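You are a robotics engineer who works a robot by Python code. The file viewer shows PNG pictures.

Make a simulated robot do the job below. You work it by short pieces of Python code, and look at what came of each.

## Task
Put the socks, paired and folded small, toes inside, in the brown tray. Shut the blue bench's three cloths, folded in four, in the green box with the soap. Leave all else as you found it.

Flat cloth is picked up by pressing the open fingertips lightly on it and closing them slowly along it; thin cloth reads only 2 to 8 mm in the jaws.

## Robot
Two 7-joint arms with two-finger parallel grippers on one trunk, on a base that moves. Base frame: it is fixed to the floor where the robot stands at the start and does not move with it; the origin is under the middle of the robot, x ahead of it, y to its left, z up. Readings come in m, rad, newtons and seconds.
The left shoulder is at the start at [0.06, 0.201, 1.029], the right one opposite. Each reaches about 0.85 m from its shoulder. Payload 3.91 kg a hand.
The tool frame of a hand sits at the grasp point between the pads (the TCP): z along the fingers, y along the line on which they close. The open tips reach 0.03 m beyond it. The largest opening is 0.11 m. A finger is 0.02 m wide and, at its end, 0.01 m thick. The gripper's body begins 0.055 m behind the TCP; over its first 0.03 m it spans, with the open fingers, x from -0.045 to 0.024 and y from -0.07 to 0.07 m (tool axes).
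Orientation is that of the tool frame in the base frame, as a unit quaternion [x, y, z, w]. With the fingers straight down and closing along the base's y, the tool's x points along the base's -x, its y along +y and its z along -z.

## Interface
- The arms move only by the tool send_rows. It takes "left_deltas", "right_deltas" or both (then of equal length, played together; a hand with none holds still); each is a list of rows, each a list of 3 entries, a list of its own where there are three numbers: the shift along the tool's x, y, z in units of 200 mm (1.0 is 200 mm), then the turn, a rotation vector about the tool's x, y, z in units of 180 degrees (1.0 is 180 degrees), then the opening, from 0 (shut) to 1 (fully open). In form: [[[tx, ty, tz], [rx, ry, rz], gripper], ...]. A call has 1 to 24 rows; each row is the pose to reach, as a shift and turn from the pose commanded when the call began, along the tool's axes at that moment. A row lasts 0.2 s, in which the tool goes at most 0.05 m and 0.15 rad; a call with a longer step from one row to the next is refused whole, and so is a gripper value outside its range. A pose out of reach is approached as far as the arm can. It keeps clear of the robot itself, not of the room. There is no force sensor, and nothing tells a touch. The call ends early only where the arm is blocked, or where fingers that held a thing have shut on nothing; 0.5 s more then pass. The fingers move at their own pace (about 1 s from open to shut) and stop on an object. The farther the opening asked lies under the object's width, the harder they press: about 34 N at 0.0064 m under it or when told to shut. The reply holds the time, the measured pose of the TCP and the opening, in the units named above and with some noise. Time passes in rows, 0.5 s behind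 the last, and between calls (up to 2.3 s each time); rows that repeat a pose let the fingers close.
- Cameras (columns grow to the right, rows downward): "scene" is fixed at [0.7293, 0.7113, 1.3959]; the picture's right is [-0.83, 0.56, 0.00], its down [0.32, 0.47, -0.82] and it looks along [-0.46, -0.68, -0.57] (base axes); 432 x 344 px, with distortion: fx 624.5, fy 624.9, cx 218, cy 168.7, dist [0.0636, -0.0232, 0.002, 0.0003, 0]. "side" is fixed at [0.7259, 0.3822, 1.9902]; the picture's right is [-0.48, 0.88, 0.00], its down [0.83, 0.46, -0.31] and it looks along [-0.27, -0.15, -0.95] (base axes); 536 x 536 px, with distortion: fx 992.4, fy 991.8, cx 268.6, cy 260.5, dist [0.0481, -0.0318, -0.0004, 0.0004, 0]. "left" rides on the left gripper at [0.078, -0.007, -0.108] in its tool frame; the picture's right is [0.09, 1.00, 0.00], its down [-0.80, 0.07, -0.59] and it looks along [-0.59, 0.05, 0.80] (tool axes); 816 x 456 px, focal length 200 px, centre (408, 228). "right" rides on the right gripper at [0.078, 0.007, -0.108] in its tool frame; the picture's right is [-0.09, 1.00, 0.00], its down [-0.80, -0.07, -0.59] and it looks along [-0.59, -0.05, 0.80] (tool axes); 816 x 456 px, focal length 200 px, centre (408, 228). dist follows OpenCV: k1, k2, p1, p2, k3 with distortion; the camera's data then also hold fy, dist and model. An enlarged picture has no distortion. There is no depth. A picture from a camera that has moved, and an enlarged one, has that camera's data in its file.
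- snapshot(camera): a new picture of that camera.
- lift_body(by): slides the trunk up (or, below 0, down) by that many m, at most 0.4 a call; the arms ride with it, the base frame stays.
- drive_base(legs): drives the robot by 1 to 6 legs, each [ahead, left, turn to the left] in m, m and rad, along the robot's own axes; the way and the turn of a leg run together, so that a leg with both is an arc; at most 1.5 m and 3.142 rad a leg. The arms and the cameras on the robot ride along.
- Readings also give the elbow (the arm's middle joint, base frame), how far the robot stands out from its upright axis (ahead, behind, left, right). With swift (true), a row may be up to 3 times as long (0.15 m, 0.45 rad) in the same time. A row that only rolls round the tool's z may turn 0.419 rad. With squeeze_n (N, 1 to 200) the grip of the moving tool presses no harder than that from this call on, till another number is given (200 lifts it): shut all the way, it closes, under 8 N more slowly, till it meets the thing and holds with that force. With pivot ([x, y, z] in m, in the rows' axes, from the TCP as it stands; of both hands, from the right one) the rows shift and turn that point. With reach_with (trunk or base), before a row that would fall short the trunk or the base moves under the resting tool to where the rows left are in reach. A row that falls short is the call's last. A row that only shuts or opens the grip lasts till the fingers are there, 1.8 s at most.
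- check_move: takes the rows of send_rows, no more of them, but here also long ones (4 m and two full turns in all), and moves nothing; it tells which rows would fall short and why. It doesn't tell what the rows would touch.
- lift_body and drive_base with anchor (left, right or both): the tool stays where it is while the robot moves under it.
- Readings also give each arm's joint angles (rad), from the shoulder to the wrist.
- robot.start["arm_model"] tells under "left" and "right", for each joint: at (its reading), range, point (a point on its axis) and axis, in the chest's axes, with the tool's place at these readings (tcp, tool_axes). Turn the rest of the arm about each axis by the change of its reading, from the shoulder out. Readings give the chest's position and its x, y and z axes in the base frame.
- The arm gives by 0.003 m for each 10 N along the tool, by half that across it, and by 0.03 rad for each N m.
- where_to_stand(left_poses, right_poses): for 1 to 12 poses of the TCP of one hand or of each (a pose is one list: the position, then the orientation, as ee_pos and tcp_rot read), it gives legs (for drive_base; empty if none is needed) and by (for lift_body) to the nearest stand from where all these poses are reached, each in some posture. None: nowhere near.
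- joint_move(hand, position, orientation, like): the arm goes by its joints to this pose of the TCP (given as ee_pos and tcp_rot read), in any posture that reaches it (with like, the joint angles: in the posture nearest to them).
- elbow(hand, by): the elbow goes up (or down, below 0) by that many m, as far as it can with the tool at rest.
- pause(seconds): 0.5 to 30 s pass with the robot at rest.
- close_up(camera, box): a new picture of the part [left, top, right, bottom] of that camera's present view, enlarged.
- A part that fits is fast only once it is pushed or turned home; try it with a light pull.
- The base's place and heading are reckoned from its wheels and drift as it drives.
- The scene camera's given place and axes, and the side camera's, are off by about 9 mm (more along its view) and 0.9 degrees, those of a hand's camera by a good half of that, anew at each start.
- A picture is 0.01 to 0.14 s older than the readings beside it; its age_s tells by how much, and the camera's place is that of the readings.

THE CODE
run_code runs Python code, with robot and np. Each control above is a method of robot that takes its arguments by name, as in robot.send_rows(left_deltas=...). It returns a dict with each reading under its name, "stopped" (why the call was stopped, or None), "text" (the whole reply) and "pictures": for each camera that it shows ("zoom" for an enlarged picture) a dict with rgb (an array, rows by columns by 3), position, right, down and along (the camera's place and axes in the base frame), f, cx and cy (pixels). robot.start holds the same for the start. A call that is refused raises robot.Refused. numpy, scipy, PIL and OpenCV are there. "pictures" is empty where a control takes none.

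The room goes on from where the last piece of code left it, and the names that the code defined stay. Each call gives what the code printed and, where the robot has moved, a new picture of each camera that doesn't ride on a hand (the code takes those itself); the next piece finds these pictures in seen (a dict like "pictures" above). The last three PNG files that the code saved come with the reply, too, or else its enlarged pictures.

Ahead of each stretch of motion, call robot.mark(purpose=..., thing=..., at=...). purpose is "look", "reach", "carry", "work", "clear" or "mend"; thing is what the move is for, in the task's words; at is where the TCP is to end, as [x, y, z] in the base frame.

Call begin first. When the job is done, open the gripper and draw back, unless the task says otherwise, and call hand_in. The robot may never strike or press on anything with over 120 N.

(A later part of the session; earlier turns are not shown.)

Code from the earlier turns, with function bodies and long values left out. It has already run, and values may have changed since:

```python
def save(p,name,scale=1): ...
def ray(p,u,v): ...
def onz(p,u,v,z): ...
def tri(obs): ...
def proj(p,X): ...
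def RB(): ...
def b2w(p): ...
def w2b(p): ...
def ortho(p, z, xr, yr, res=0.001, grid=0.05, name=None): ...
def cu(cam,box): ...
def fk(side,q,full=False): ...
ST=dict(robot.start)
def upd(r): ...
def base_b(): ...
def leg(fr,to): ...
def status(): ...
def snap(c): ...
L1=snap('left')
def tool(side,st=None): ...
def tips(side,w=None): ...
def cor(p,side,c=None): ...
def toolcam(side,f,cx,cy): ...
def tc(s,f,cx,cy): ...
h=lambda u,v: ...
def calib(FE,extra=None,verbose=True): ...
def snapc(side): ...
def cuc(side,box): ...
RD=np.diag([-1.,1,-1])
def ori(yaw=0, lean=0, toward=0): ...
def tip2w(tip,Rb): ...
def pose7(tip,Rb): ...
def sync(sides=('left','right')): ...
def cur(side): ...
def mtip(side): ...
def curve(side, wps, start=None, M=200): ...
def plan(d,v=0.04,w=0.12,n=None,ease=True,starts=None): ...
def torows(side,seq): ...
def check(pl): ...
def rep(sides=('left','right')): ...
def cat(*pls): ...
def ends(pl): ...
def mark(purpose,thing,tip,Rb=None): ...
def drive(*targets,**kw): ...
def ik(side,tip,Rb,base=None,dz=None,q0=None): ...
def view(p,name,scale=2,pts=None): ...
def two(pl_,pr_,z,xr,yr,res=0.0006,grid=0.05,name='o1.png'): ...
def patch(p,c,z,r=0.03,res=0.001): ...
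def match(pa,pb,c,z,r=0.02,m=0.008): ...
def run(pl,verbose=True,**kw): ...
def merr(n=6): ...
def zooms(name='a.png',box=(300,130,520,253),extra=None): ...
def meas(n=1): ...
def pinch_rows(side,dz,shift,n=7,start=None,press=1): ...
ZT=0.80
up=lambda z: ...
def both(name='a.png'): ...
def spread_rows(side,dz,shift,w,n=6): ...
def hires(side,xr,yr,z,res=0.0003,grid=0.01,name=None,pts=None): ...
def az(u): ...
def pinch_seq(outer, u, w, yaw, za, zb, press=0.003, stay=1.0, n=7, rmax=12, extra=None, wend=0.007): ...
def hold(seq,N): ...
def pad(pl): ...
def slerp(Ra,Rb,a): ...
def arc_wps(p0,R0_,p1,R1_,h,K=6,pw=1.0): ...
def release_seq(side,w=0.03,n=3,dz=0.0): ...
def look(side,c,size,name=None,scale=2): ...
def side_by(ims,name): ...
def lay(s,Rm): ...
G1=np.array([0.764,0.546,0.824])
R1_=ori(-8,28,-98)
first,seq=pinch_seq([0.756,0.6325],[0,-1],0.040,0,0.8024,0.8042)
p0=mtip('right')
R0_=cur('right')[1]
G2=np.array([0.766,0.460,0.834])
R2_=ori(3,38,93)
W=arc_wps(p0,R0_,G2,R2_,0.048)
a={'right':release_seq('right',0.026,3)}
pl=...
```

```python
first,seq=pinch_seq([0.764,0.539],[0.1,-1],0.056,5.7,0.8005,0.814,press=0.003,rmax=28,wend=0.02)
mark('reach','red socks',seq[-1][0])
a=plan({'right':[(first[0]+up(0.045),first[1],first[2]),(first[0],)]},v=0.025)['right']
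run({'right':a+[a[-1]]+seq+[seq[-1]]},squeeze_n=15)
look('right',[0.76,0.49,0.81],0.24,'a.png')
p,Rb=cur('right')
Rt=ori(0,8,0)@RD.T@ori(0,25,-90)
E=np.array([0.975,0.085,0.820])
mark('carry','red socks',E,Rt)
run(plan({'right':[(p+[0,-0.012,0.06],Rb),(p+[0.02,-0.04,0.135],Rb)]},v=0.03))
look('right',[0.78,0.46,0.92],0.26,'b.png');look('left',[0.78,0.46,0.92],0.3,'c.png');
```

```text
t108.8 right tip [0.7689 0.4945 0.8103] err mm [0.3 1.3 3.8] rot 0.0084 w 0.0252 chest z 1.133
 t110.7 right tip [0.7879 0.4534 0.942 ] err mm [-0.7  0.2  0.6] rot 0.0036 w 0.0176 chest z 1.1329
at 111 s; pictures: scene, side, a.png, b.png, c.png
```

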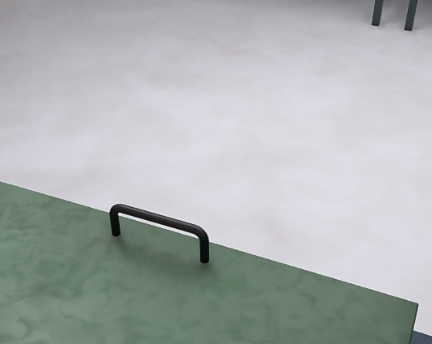

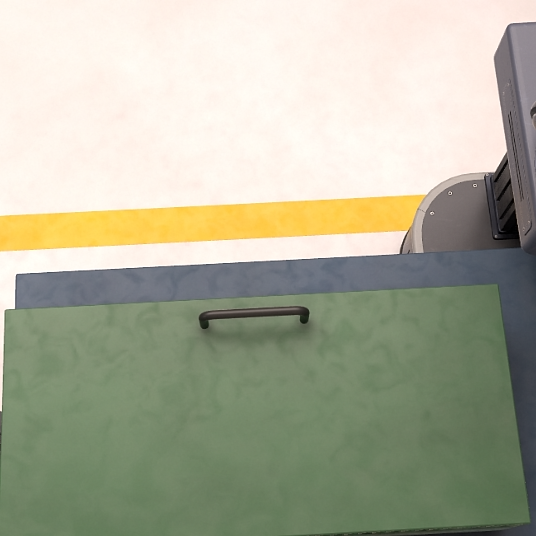

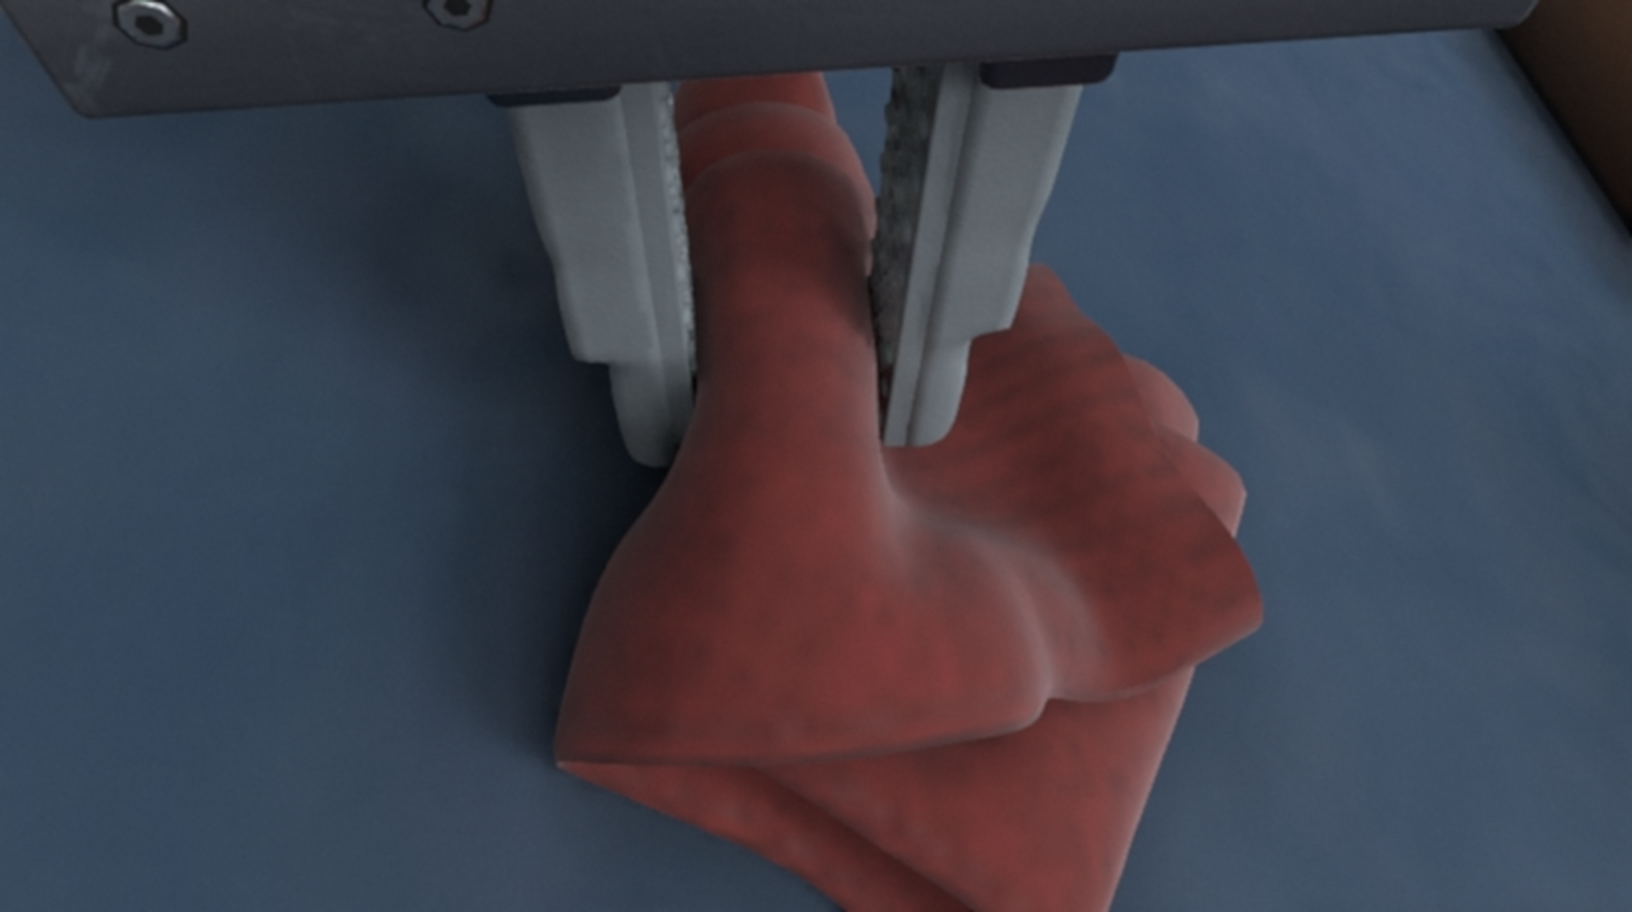

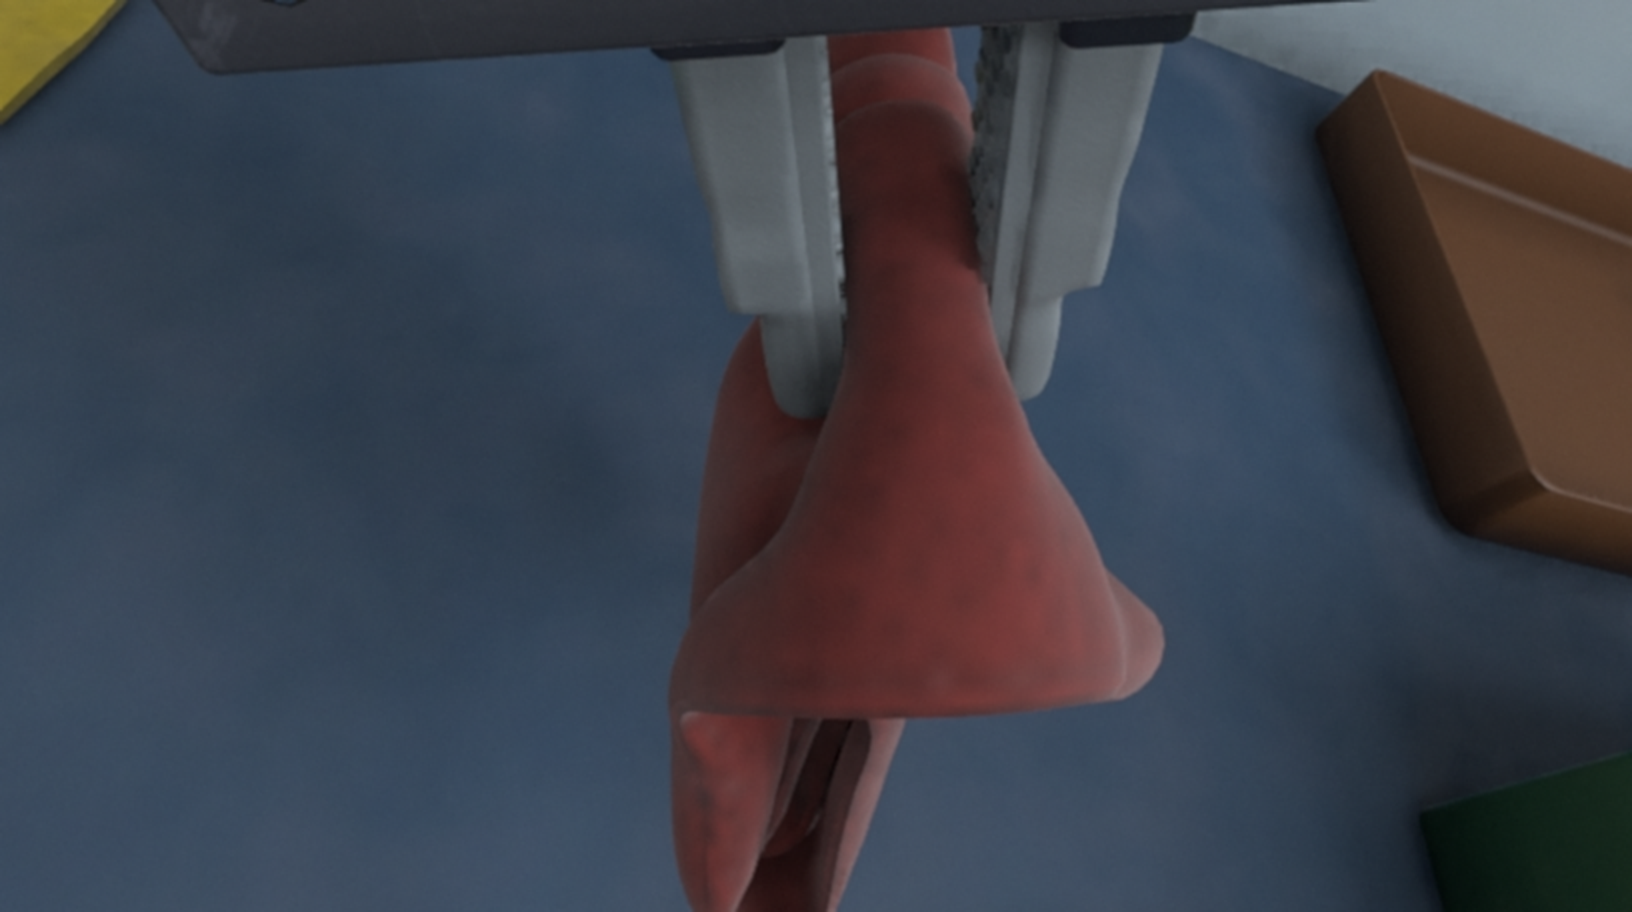

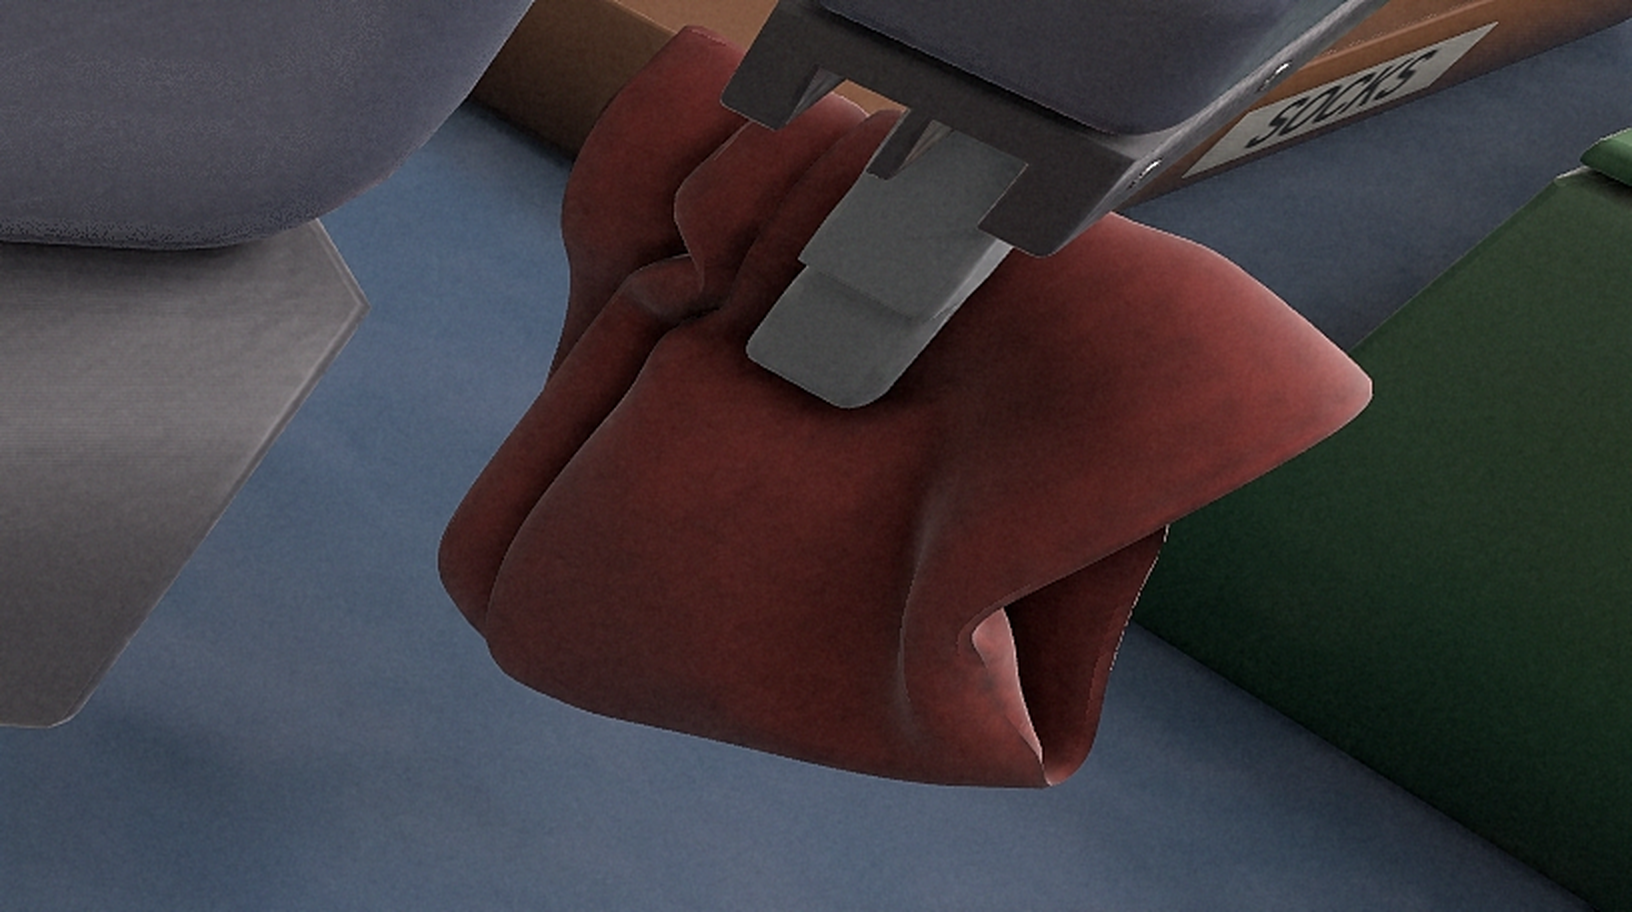

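```python
Rt=ori(3,6,0)@RD.T@ori(0,25,-90)
pl=plan({'right':[([0.91,0.27,0.962],slerp(Rb,Rt,0.6)),([0.975,0.08,0.945],Rt),([0.98,0.016,0.905],Rt)]},v=0.04)
e=ends(pl);E=np.array([0.98,0.088,0.821])
pl=cat(pl,plan({'right':[([0.98,0.022,0.875],),([0.98,0.05,0.843],),(E,)]},v=0.02,starts=e))
check(pl);run(pl)
look('right',[0.978,0.05,0.815],0.26,'a.png')
mark('clear','red socks',[0.965,0.14,0.92])
a={'right':[(E+[0,0.002,0.001],Rt,0.03),(E+[0,0.004,0.003],Rt,0.04),(E+[0,0.006,0.004],Rt,0.042),(E+[0,0.006,0.004],Rt,0.042)]}
pl=cat(a,plan({'right':[(E-Rt[:,2]*0.045+[0,0.005,0],Rt),([0.985,0.15,0.93],Rt)]},starts=ends(a),v=0.03))
run(pl,squeeze_n=200)
hires('right',(0.87,1.1),(-0.2,0.18),ZT+0.018,res=0.00025,name='o1.png')
look('right',[0.978,0.0,0.815],0.36,'b.png');
```

```text
check 22 rows: every row is in reach
 t116.0 right tip [0.9806 0.0869 0.8229] err mm [ 0.6 -1.1  1.9] rot 0.0065 w 0.0178 chest z 1.133
 t118.4 right tip [0.9848 0.1499 0.9304] err mm [-0.2 -0.1  0.4] rot 0.0062 w 0.042 chest z 1.1329
at 118 s; pictures: scene, side, a.png, o1.png, b.png
```

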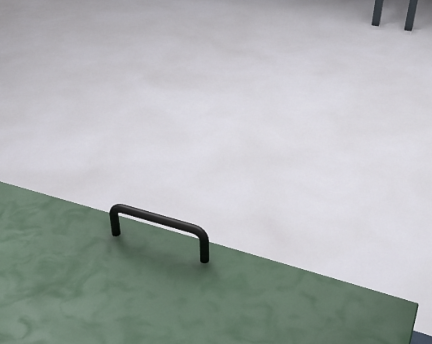

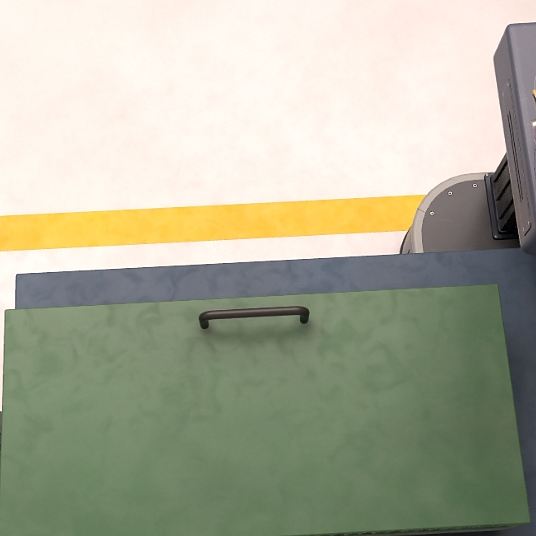

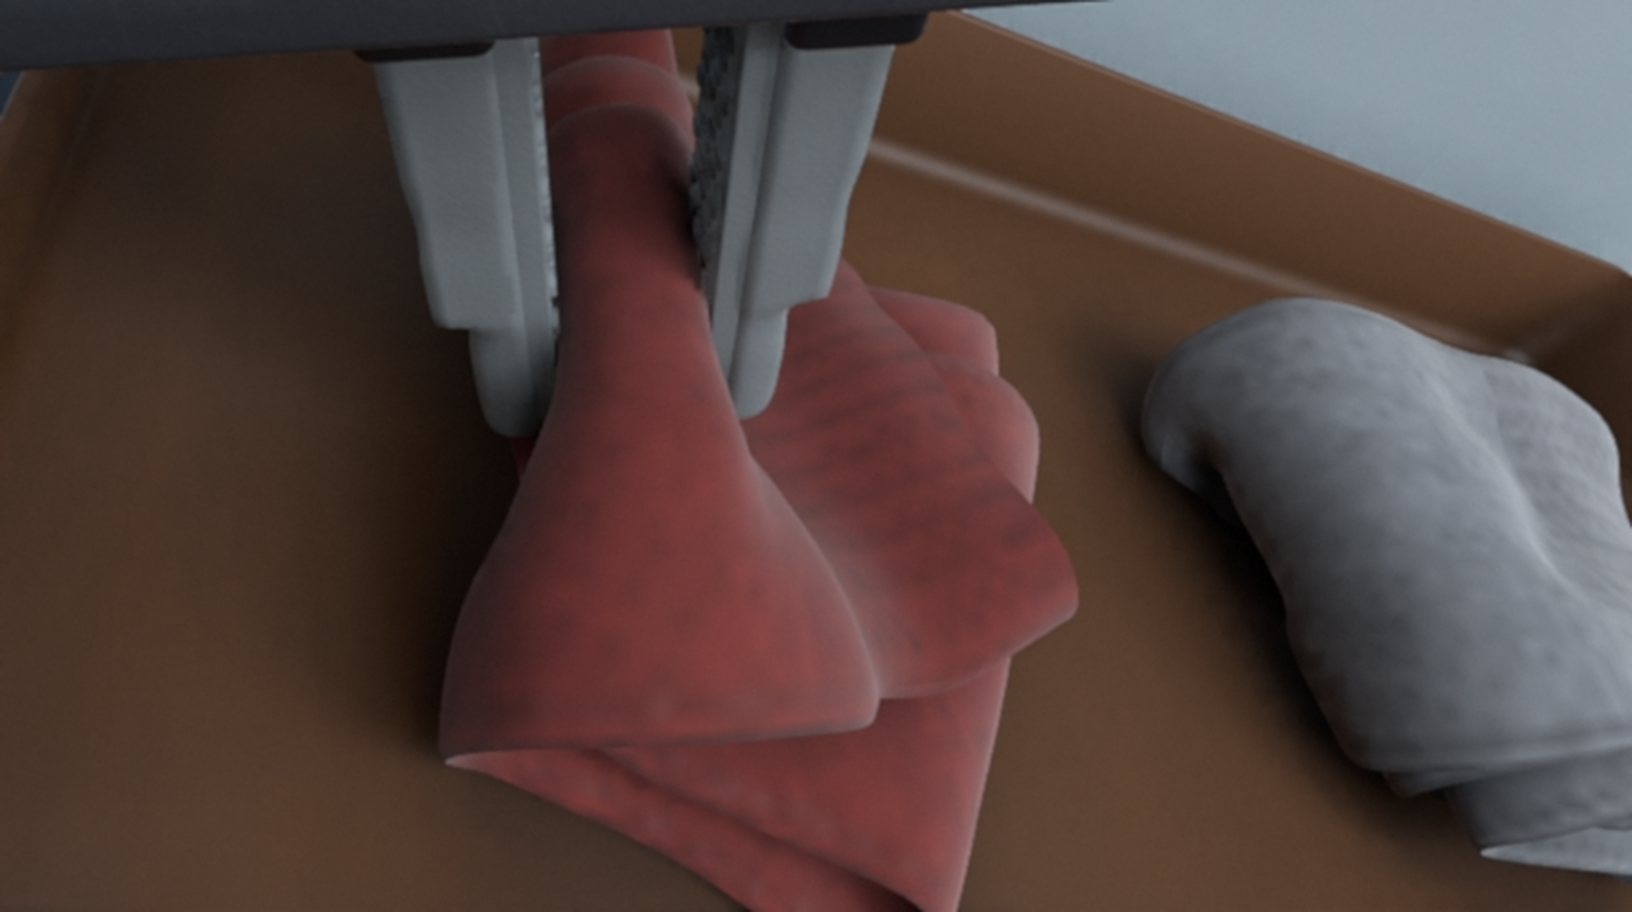

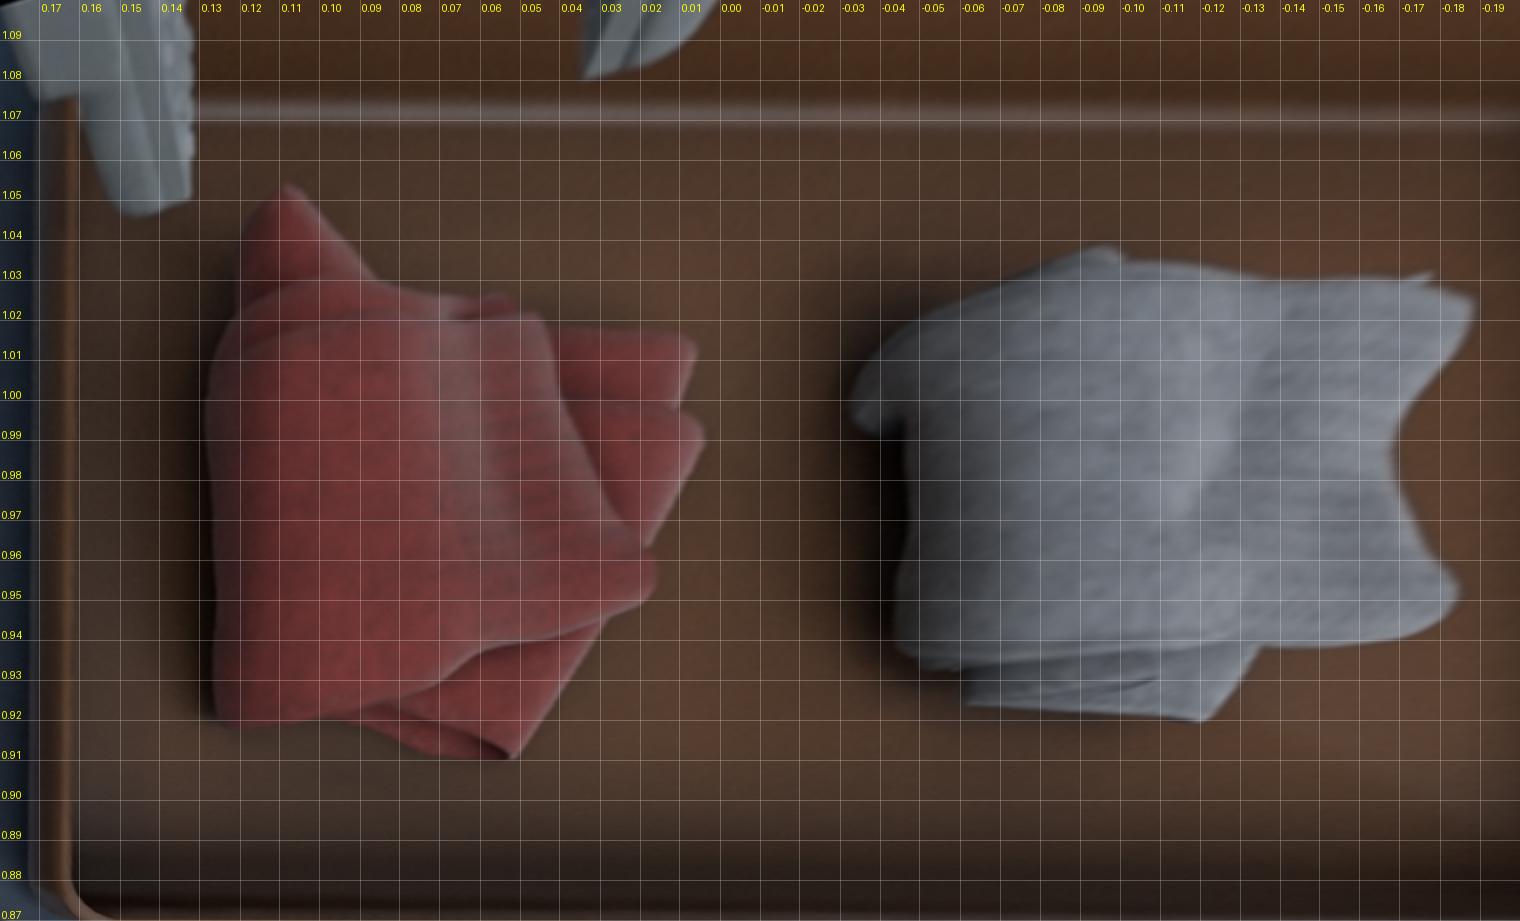

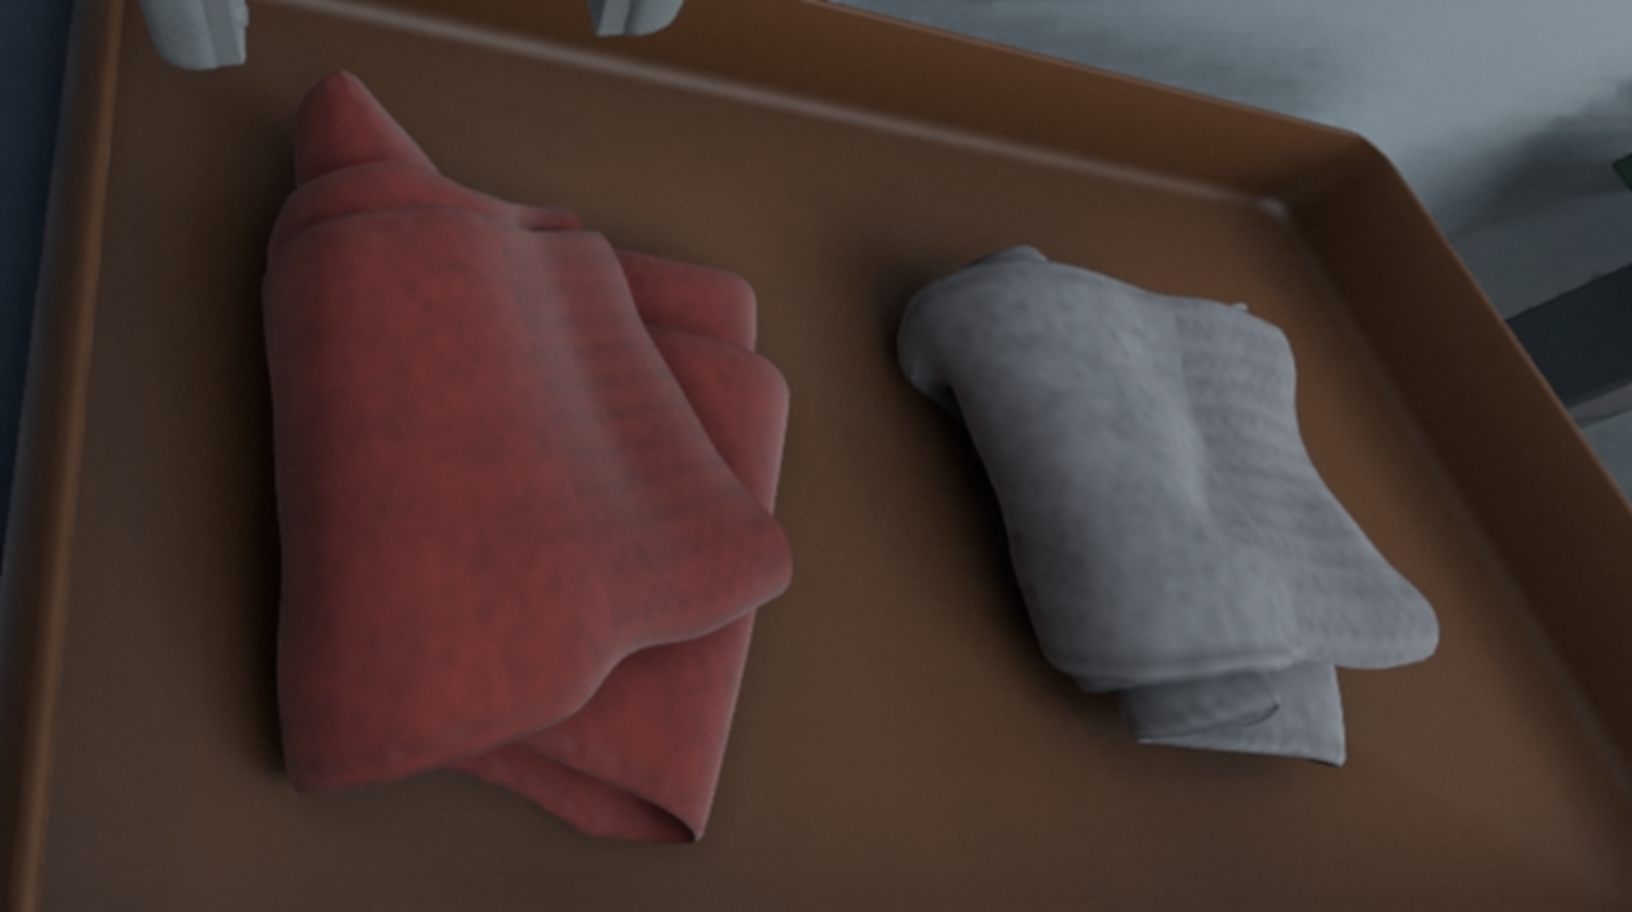

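```python
l1=cor(L1,'left')
for nm,uv in dict(post=(1130,418),pillar=(1168,437),pil2=(1480,0),pil3=(1335,456),wall=(1075,457)).items(): print(nm,w2b(onz(l1,uv[0]/2,uv[1]/2,0)))
B=[0.19,0.82,0]
ql=ST['left_joint angles'];qr=ST['right_joint angles']
for s,t,Rb in [('left',[0.48,0.978,0.803],ori(-90)),('right',[0.48,0.728,0.803],ori(90)),('left',[0.70,0.978,0.82],ori(-90,32,180)),('right',[0.70,0.728,0.82],ori(90,32,180))]:
    q,e1,e2=ik(s,t,Rb,B);pts=fk(s,q,True)[2];print(s,q,round(e1,4),'elbow',pts[3])
l=snapc('left');view(l,'left.png')
```

```text
post [0.9867 2.0379 0.    ]
pillar [1.0531 2.222  0.    ]
pil2 [-0.0403  2.2006  0.    ]
pil3 [1.0811 2.9044 0.    ]
wall [1.1727 1.9245 0.    ]
left [-0.479   1.0059 -0.4446  2.3397 -0.3863 -0.0836 -0.9725] 0.0 elbow [0.3116 0.1384 0.2159]
right [-0.6552  1.0615 -0.3838  2.2827 -0.8409 -0.0221 -0.2964] 0.0 elbow [ 0.2921 -0.0904  0.217 ]
left [ 0.0069  1.3657  0.0376  0.8728 -0.3248  1.5022 -1.3347] 0.0 elbow [0.3893 0.2259 0.0649]
right [-0.0778  1.4242  0.0649  0.8166 -0.2993  1.5226 -1.2506] 0.0 elbow [ 0.3917 -0.1952  0.0559]
at 118 s; pictures: left.png
```

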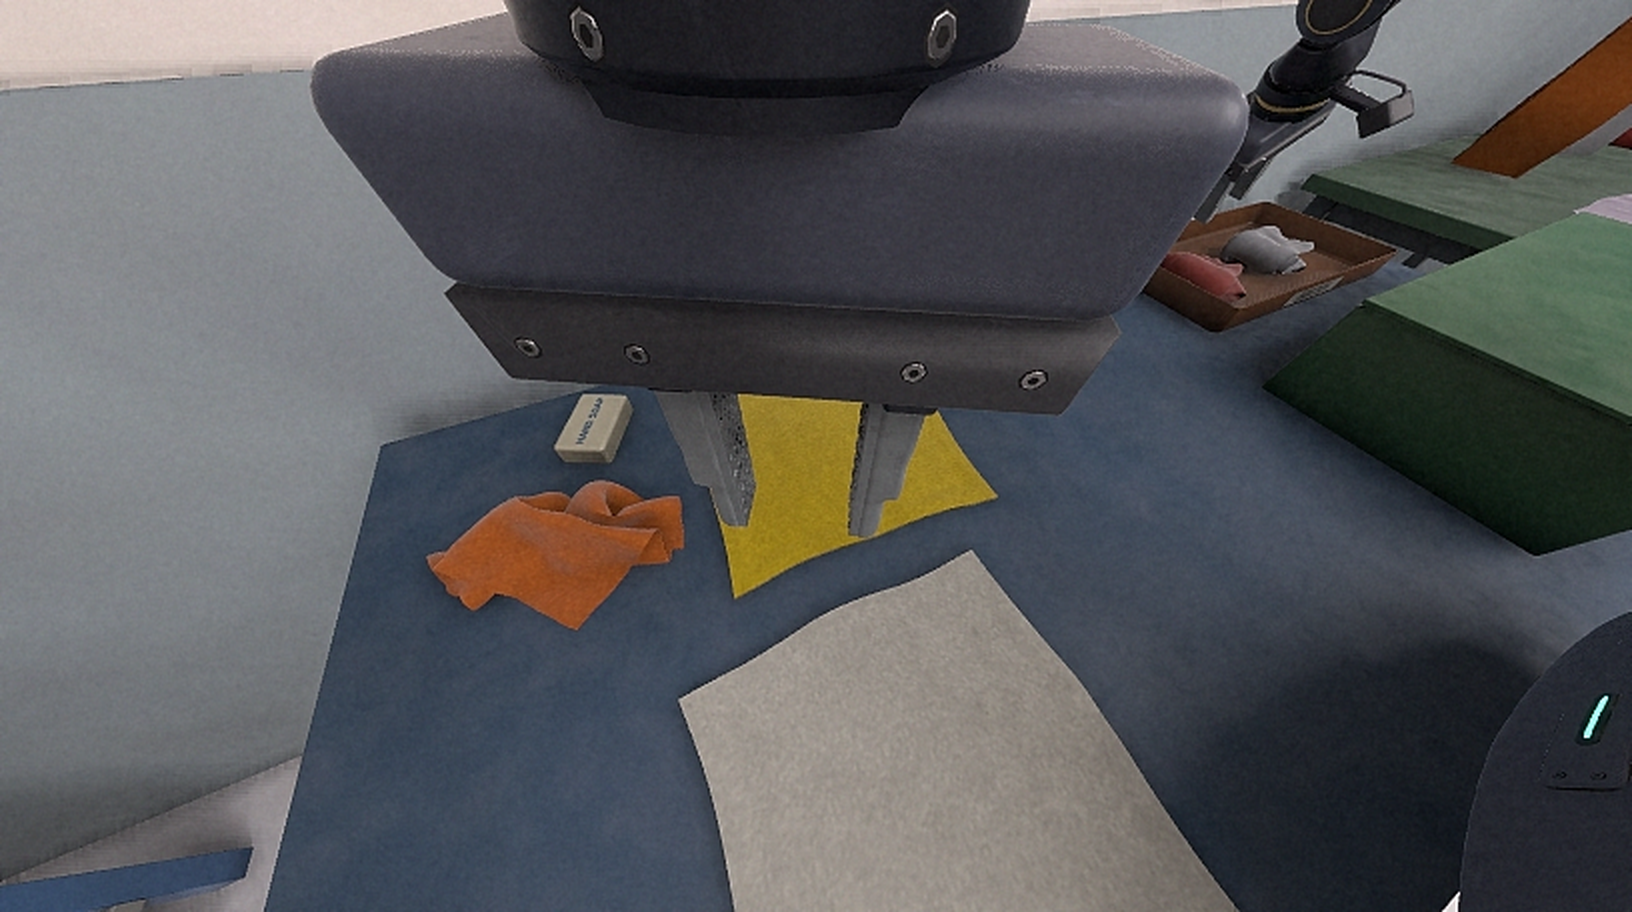

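```python
mark('reach','white cloth',[0.48,0.978,ZT+0.09])
drive([0.165,0.82,0])
L5,R5=snapc('left'),snapc('right')
RL=ori(-90);RR=ori(90)
pl=plan({'left':[([0.52,1.07,0.97],ori(-65),0.036),([0.485,0.978,ZT+0.085],RL,0.036)],
         'right':[([0.62,0.62,0.95],ori(50,8,-90),0.036),([0.485,0.728,ZT+0.085],RR,0.036)]},v=0.04,w=0.135)
check(pl)
view(L5,'left.png')
look('left',[0.92,1.08,0.82],0.36,'a.png');
```

```text
t 121.1 stopped None base [ 0.1633  0.8171 -0.0038] chest z 1.1329
  left [0.5657 1.2122 1.0504] w 0.038 q [0.223, 0.274, -0.197, 1.778, -0.323, 0.972, -0.766] elb [0.3118 1.1499 1.432 ]
  right [0.8064 0.4848 0.9575] w 0.042 q [-0.166, 1.068, -0.501, 1.068, -0.433, 0.911, 0.141] elb [0.5144 0.6068 1.303 ]
check 14 rows: every row is in reach
at 121 s; pictures: scene, side, left.png, a.png
```

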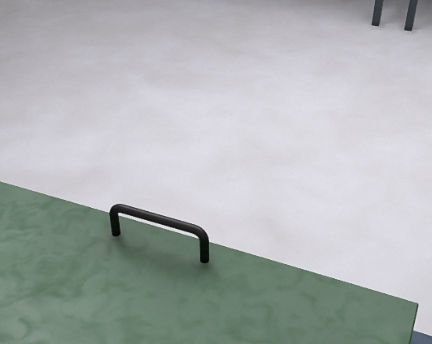

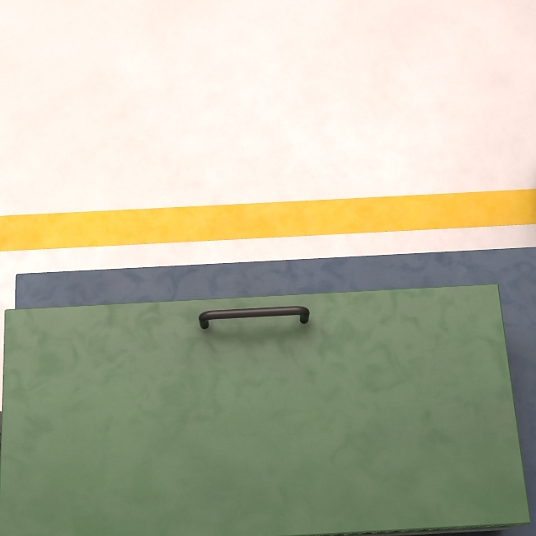

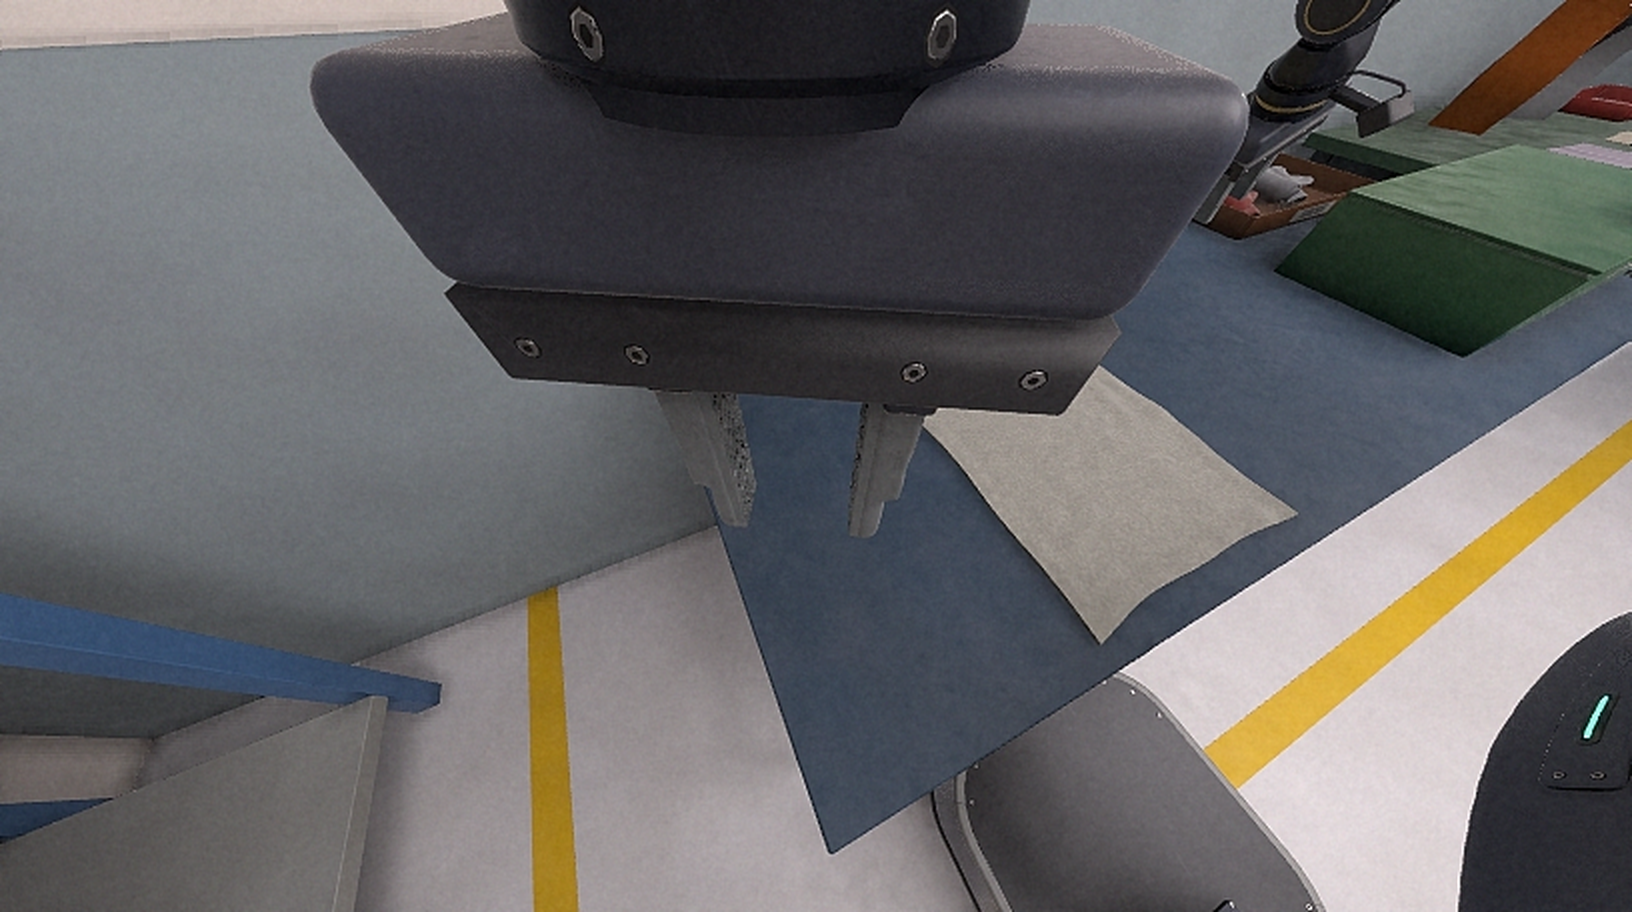

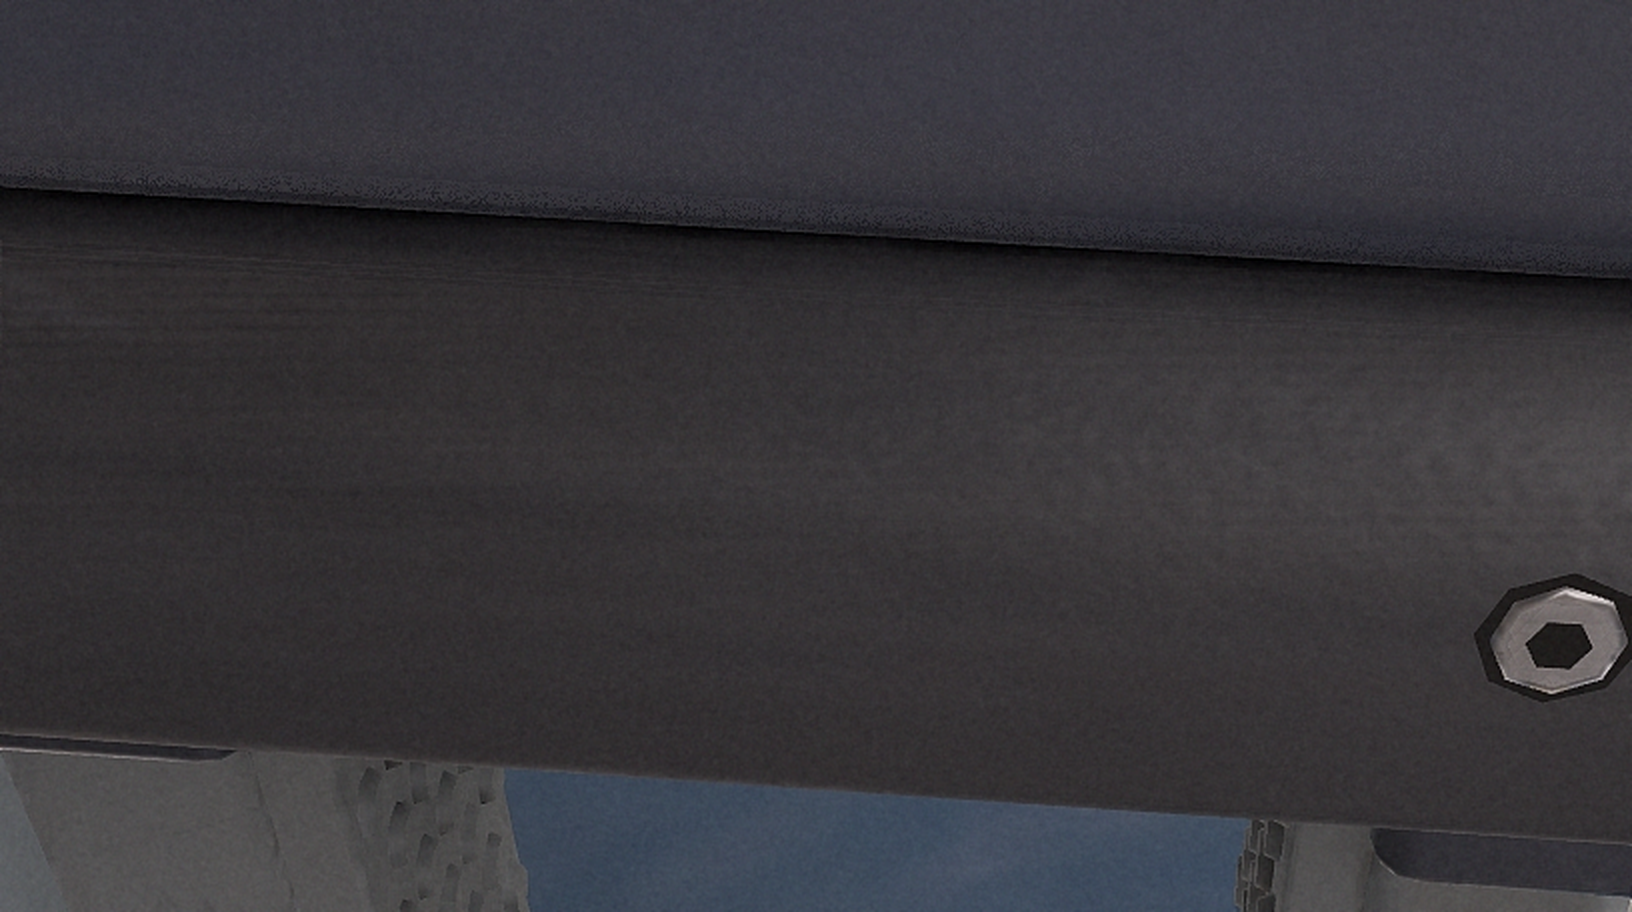

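```python
run(pl);status()
l,r=snapc('left'),snapc('right')
two(l,r,ZT+.004,(0.41,0.80),(0.66,1.05),res=0.00045,grid=0.02)
a=hires('left',(0.42,0.54),(0.92,1.04),ZT+0.004,res=0.00015);b=hires('right',(0.42,0.54),(0.66,0.78),ZT+0.004,res=0.00015)
side_by([a,b],'a.png')
```

```text
t125.2 left tip [0.4847 0.9788 0.8844] err mm [-0.3  0.8 -0.6] rot 0.0078 w 0.0352 chest z 1.1329
 t125.2 right tip [0.4855 0.7288 0.8847] err mm [ 0.5  0.8 -0.3] rot 0.0037 w 0.037 chest z 1.1329
t 125.2 stopped None base [ 0.1634  0.8169 -0.0038] chest z 1.1329
  left [0.4848 0.9787 0.9144] w 0.0352 q [-0.206, 0.609, -0.087, 2.306, -0.838, 0.407, -0.637] elb [0.4114 1.0773 1.407 ]
  right [0.4855 0.7288 0.9147] w 0.037 q [-0.447, 0.714, -0.091, 2.238, -0.71, 0.415, -0.51] elb [0.4216 0.6186 1.406 ]
at 125 s; pictures: scene, side, o1.png, a.png
```

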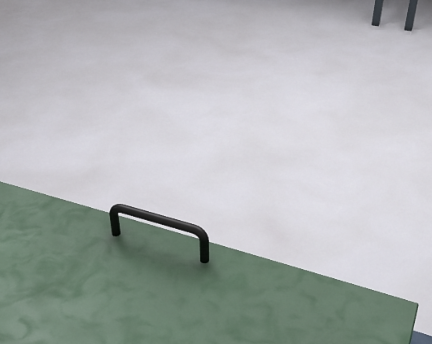

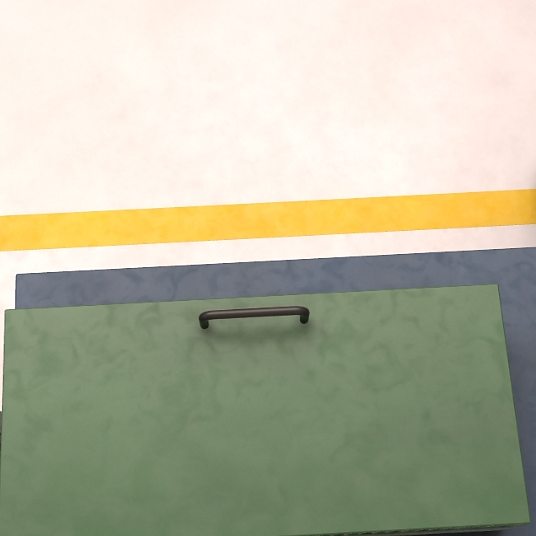

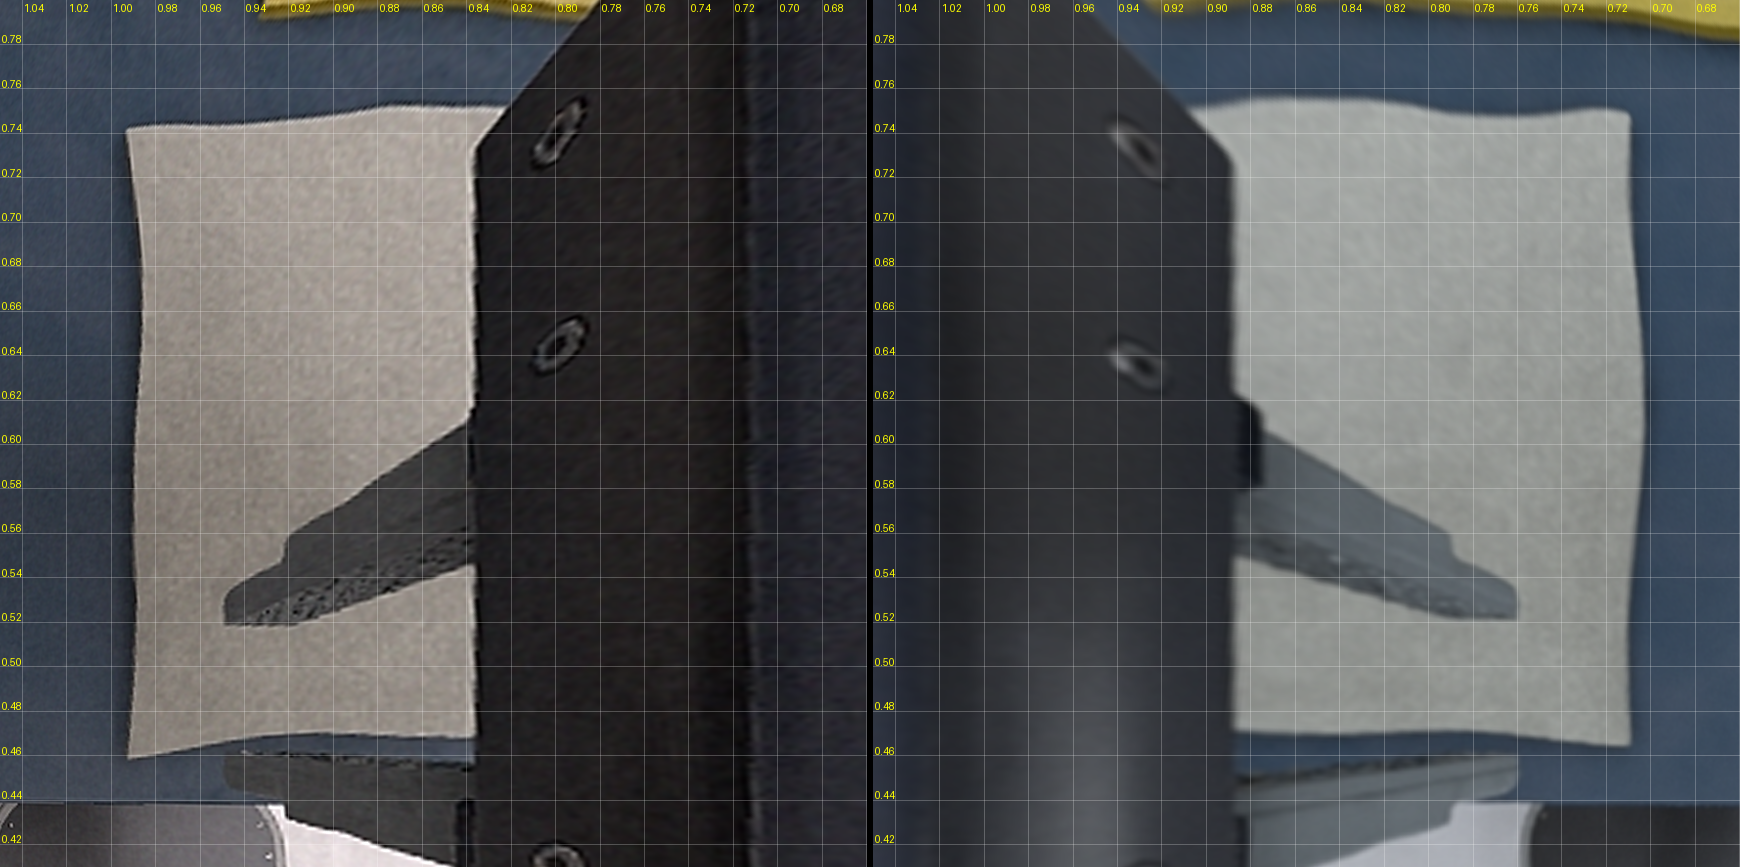

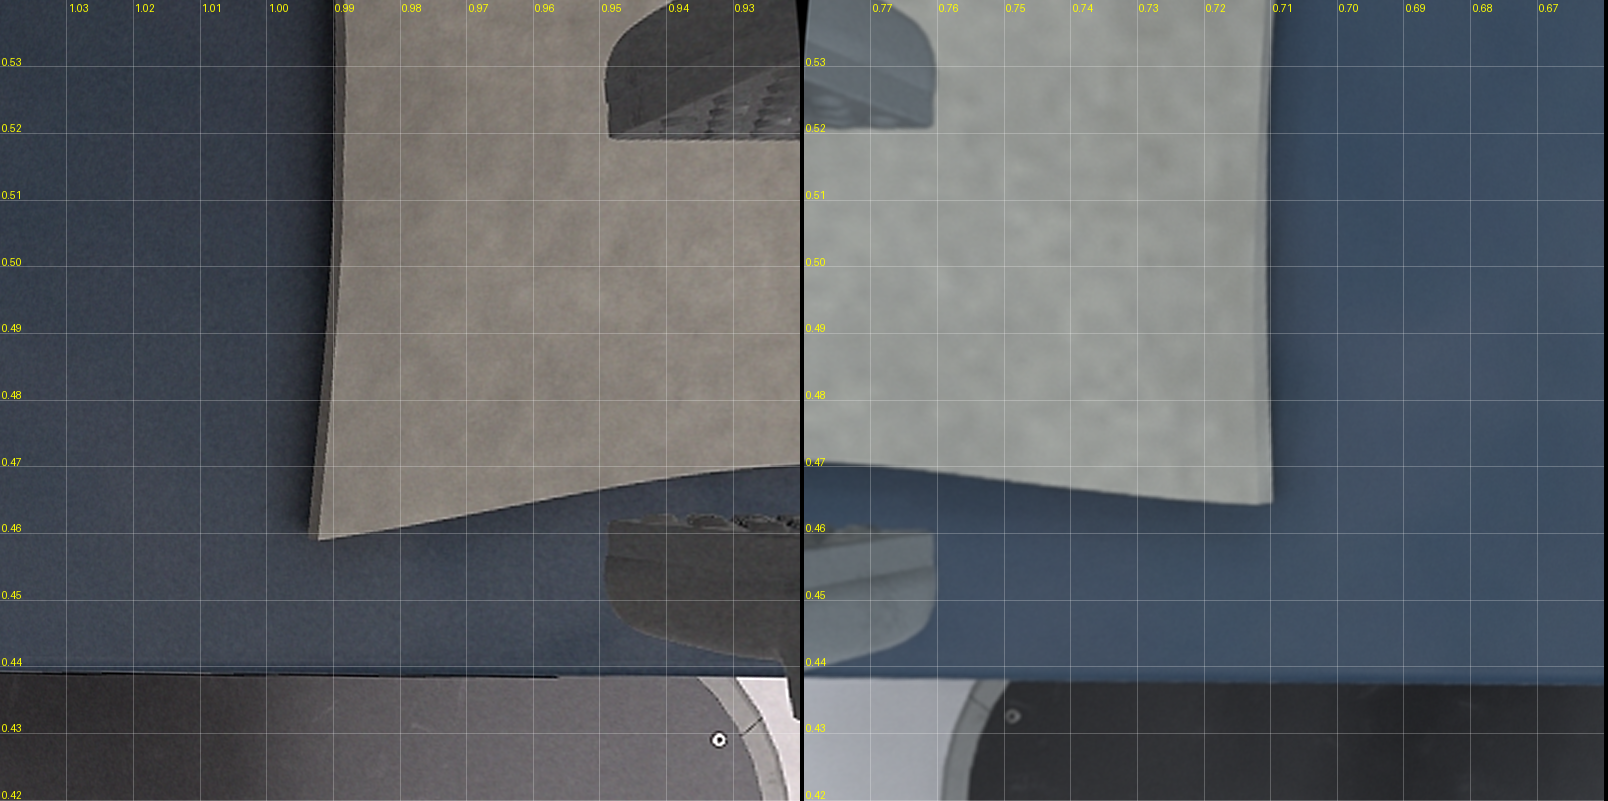

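```python
fl,sl=pinch_seq([0.467,0.977],[1,0],0.036,-90,0.8035,0.8035,n=6,wend=0.006)
fr,sr=pinch_seq([0.470,0.726],[1,0],0.036,90,0.8035,0.8035,n=6,wend=0.006)
def do_pinch(d,v=0.025,h=0.025,**kw):
    a=plan({s:[(f[0]+up(h),f[1],f[2]),(f[0],)] for s,(f,q) in d.items()},v=v)
    pl=cat(a,{s:[a[s][-1]]+q for s,(f,q) in d.items()});return run(pl,**kw)
mark('reach','white cloth',sl[-1][0])
do_pinch({'left':(fl,sl),'right':(fr,sr)});zooms()
```

```text
t128.8 left tip [0.498  0.9774 0.8029] err mm [-2.   0.4  2.4] rot 0.003 w 0.004 chest z 1.133
 t128.8 right tip [0.5031 0.7269 0.8032] err mm [0.1 0.9 2.7] rot 0.0057 w 0.0046 chest z 1.133
at 129 s; pictures: scene, side, a.png
```

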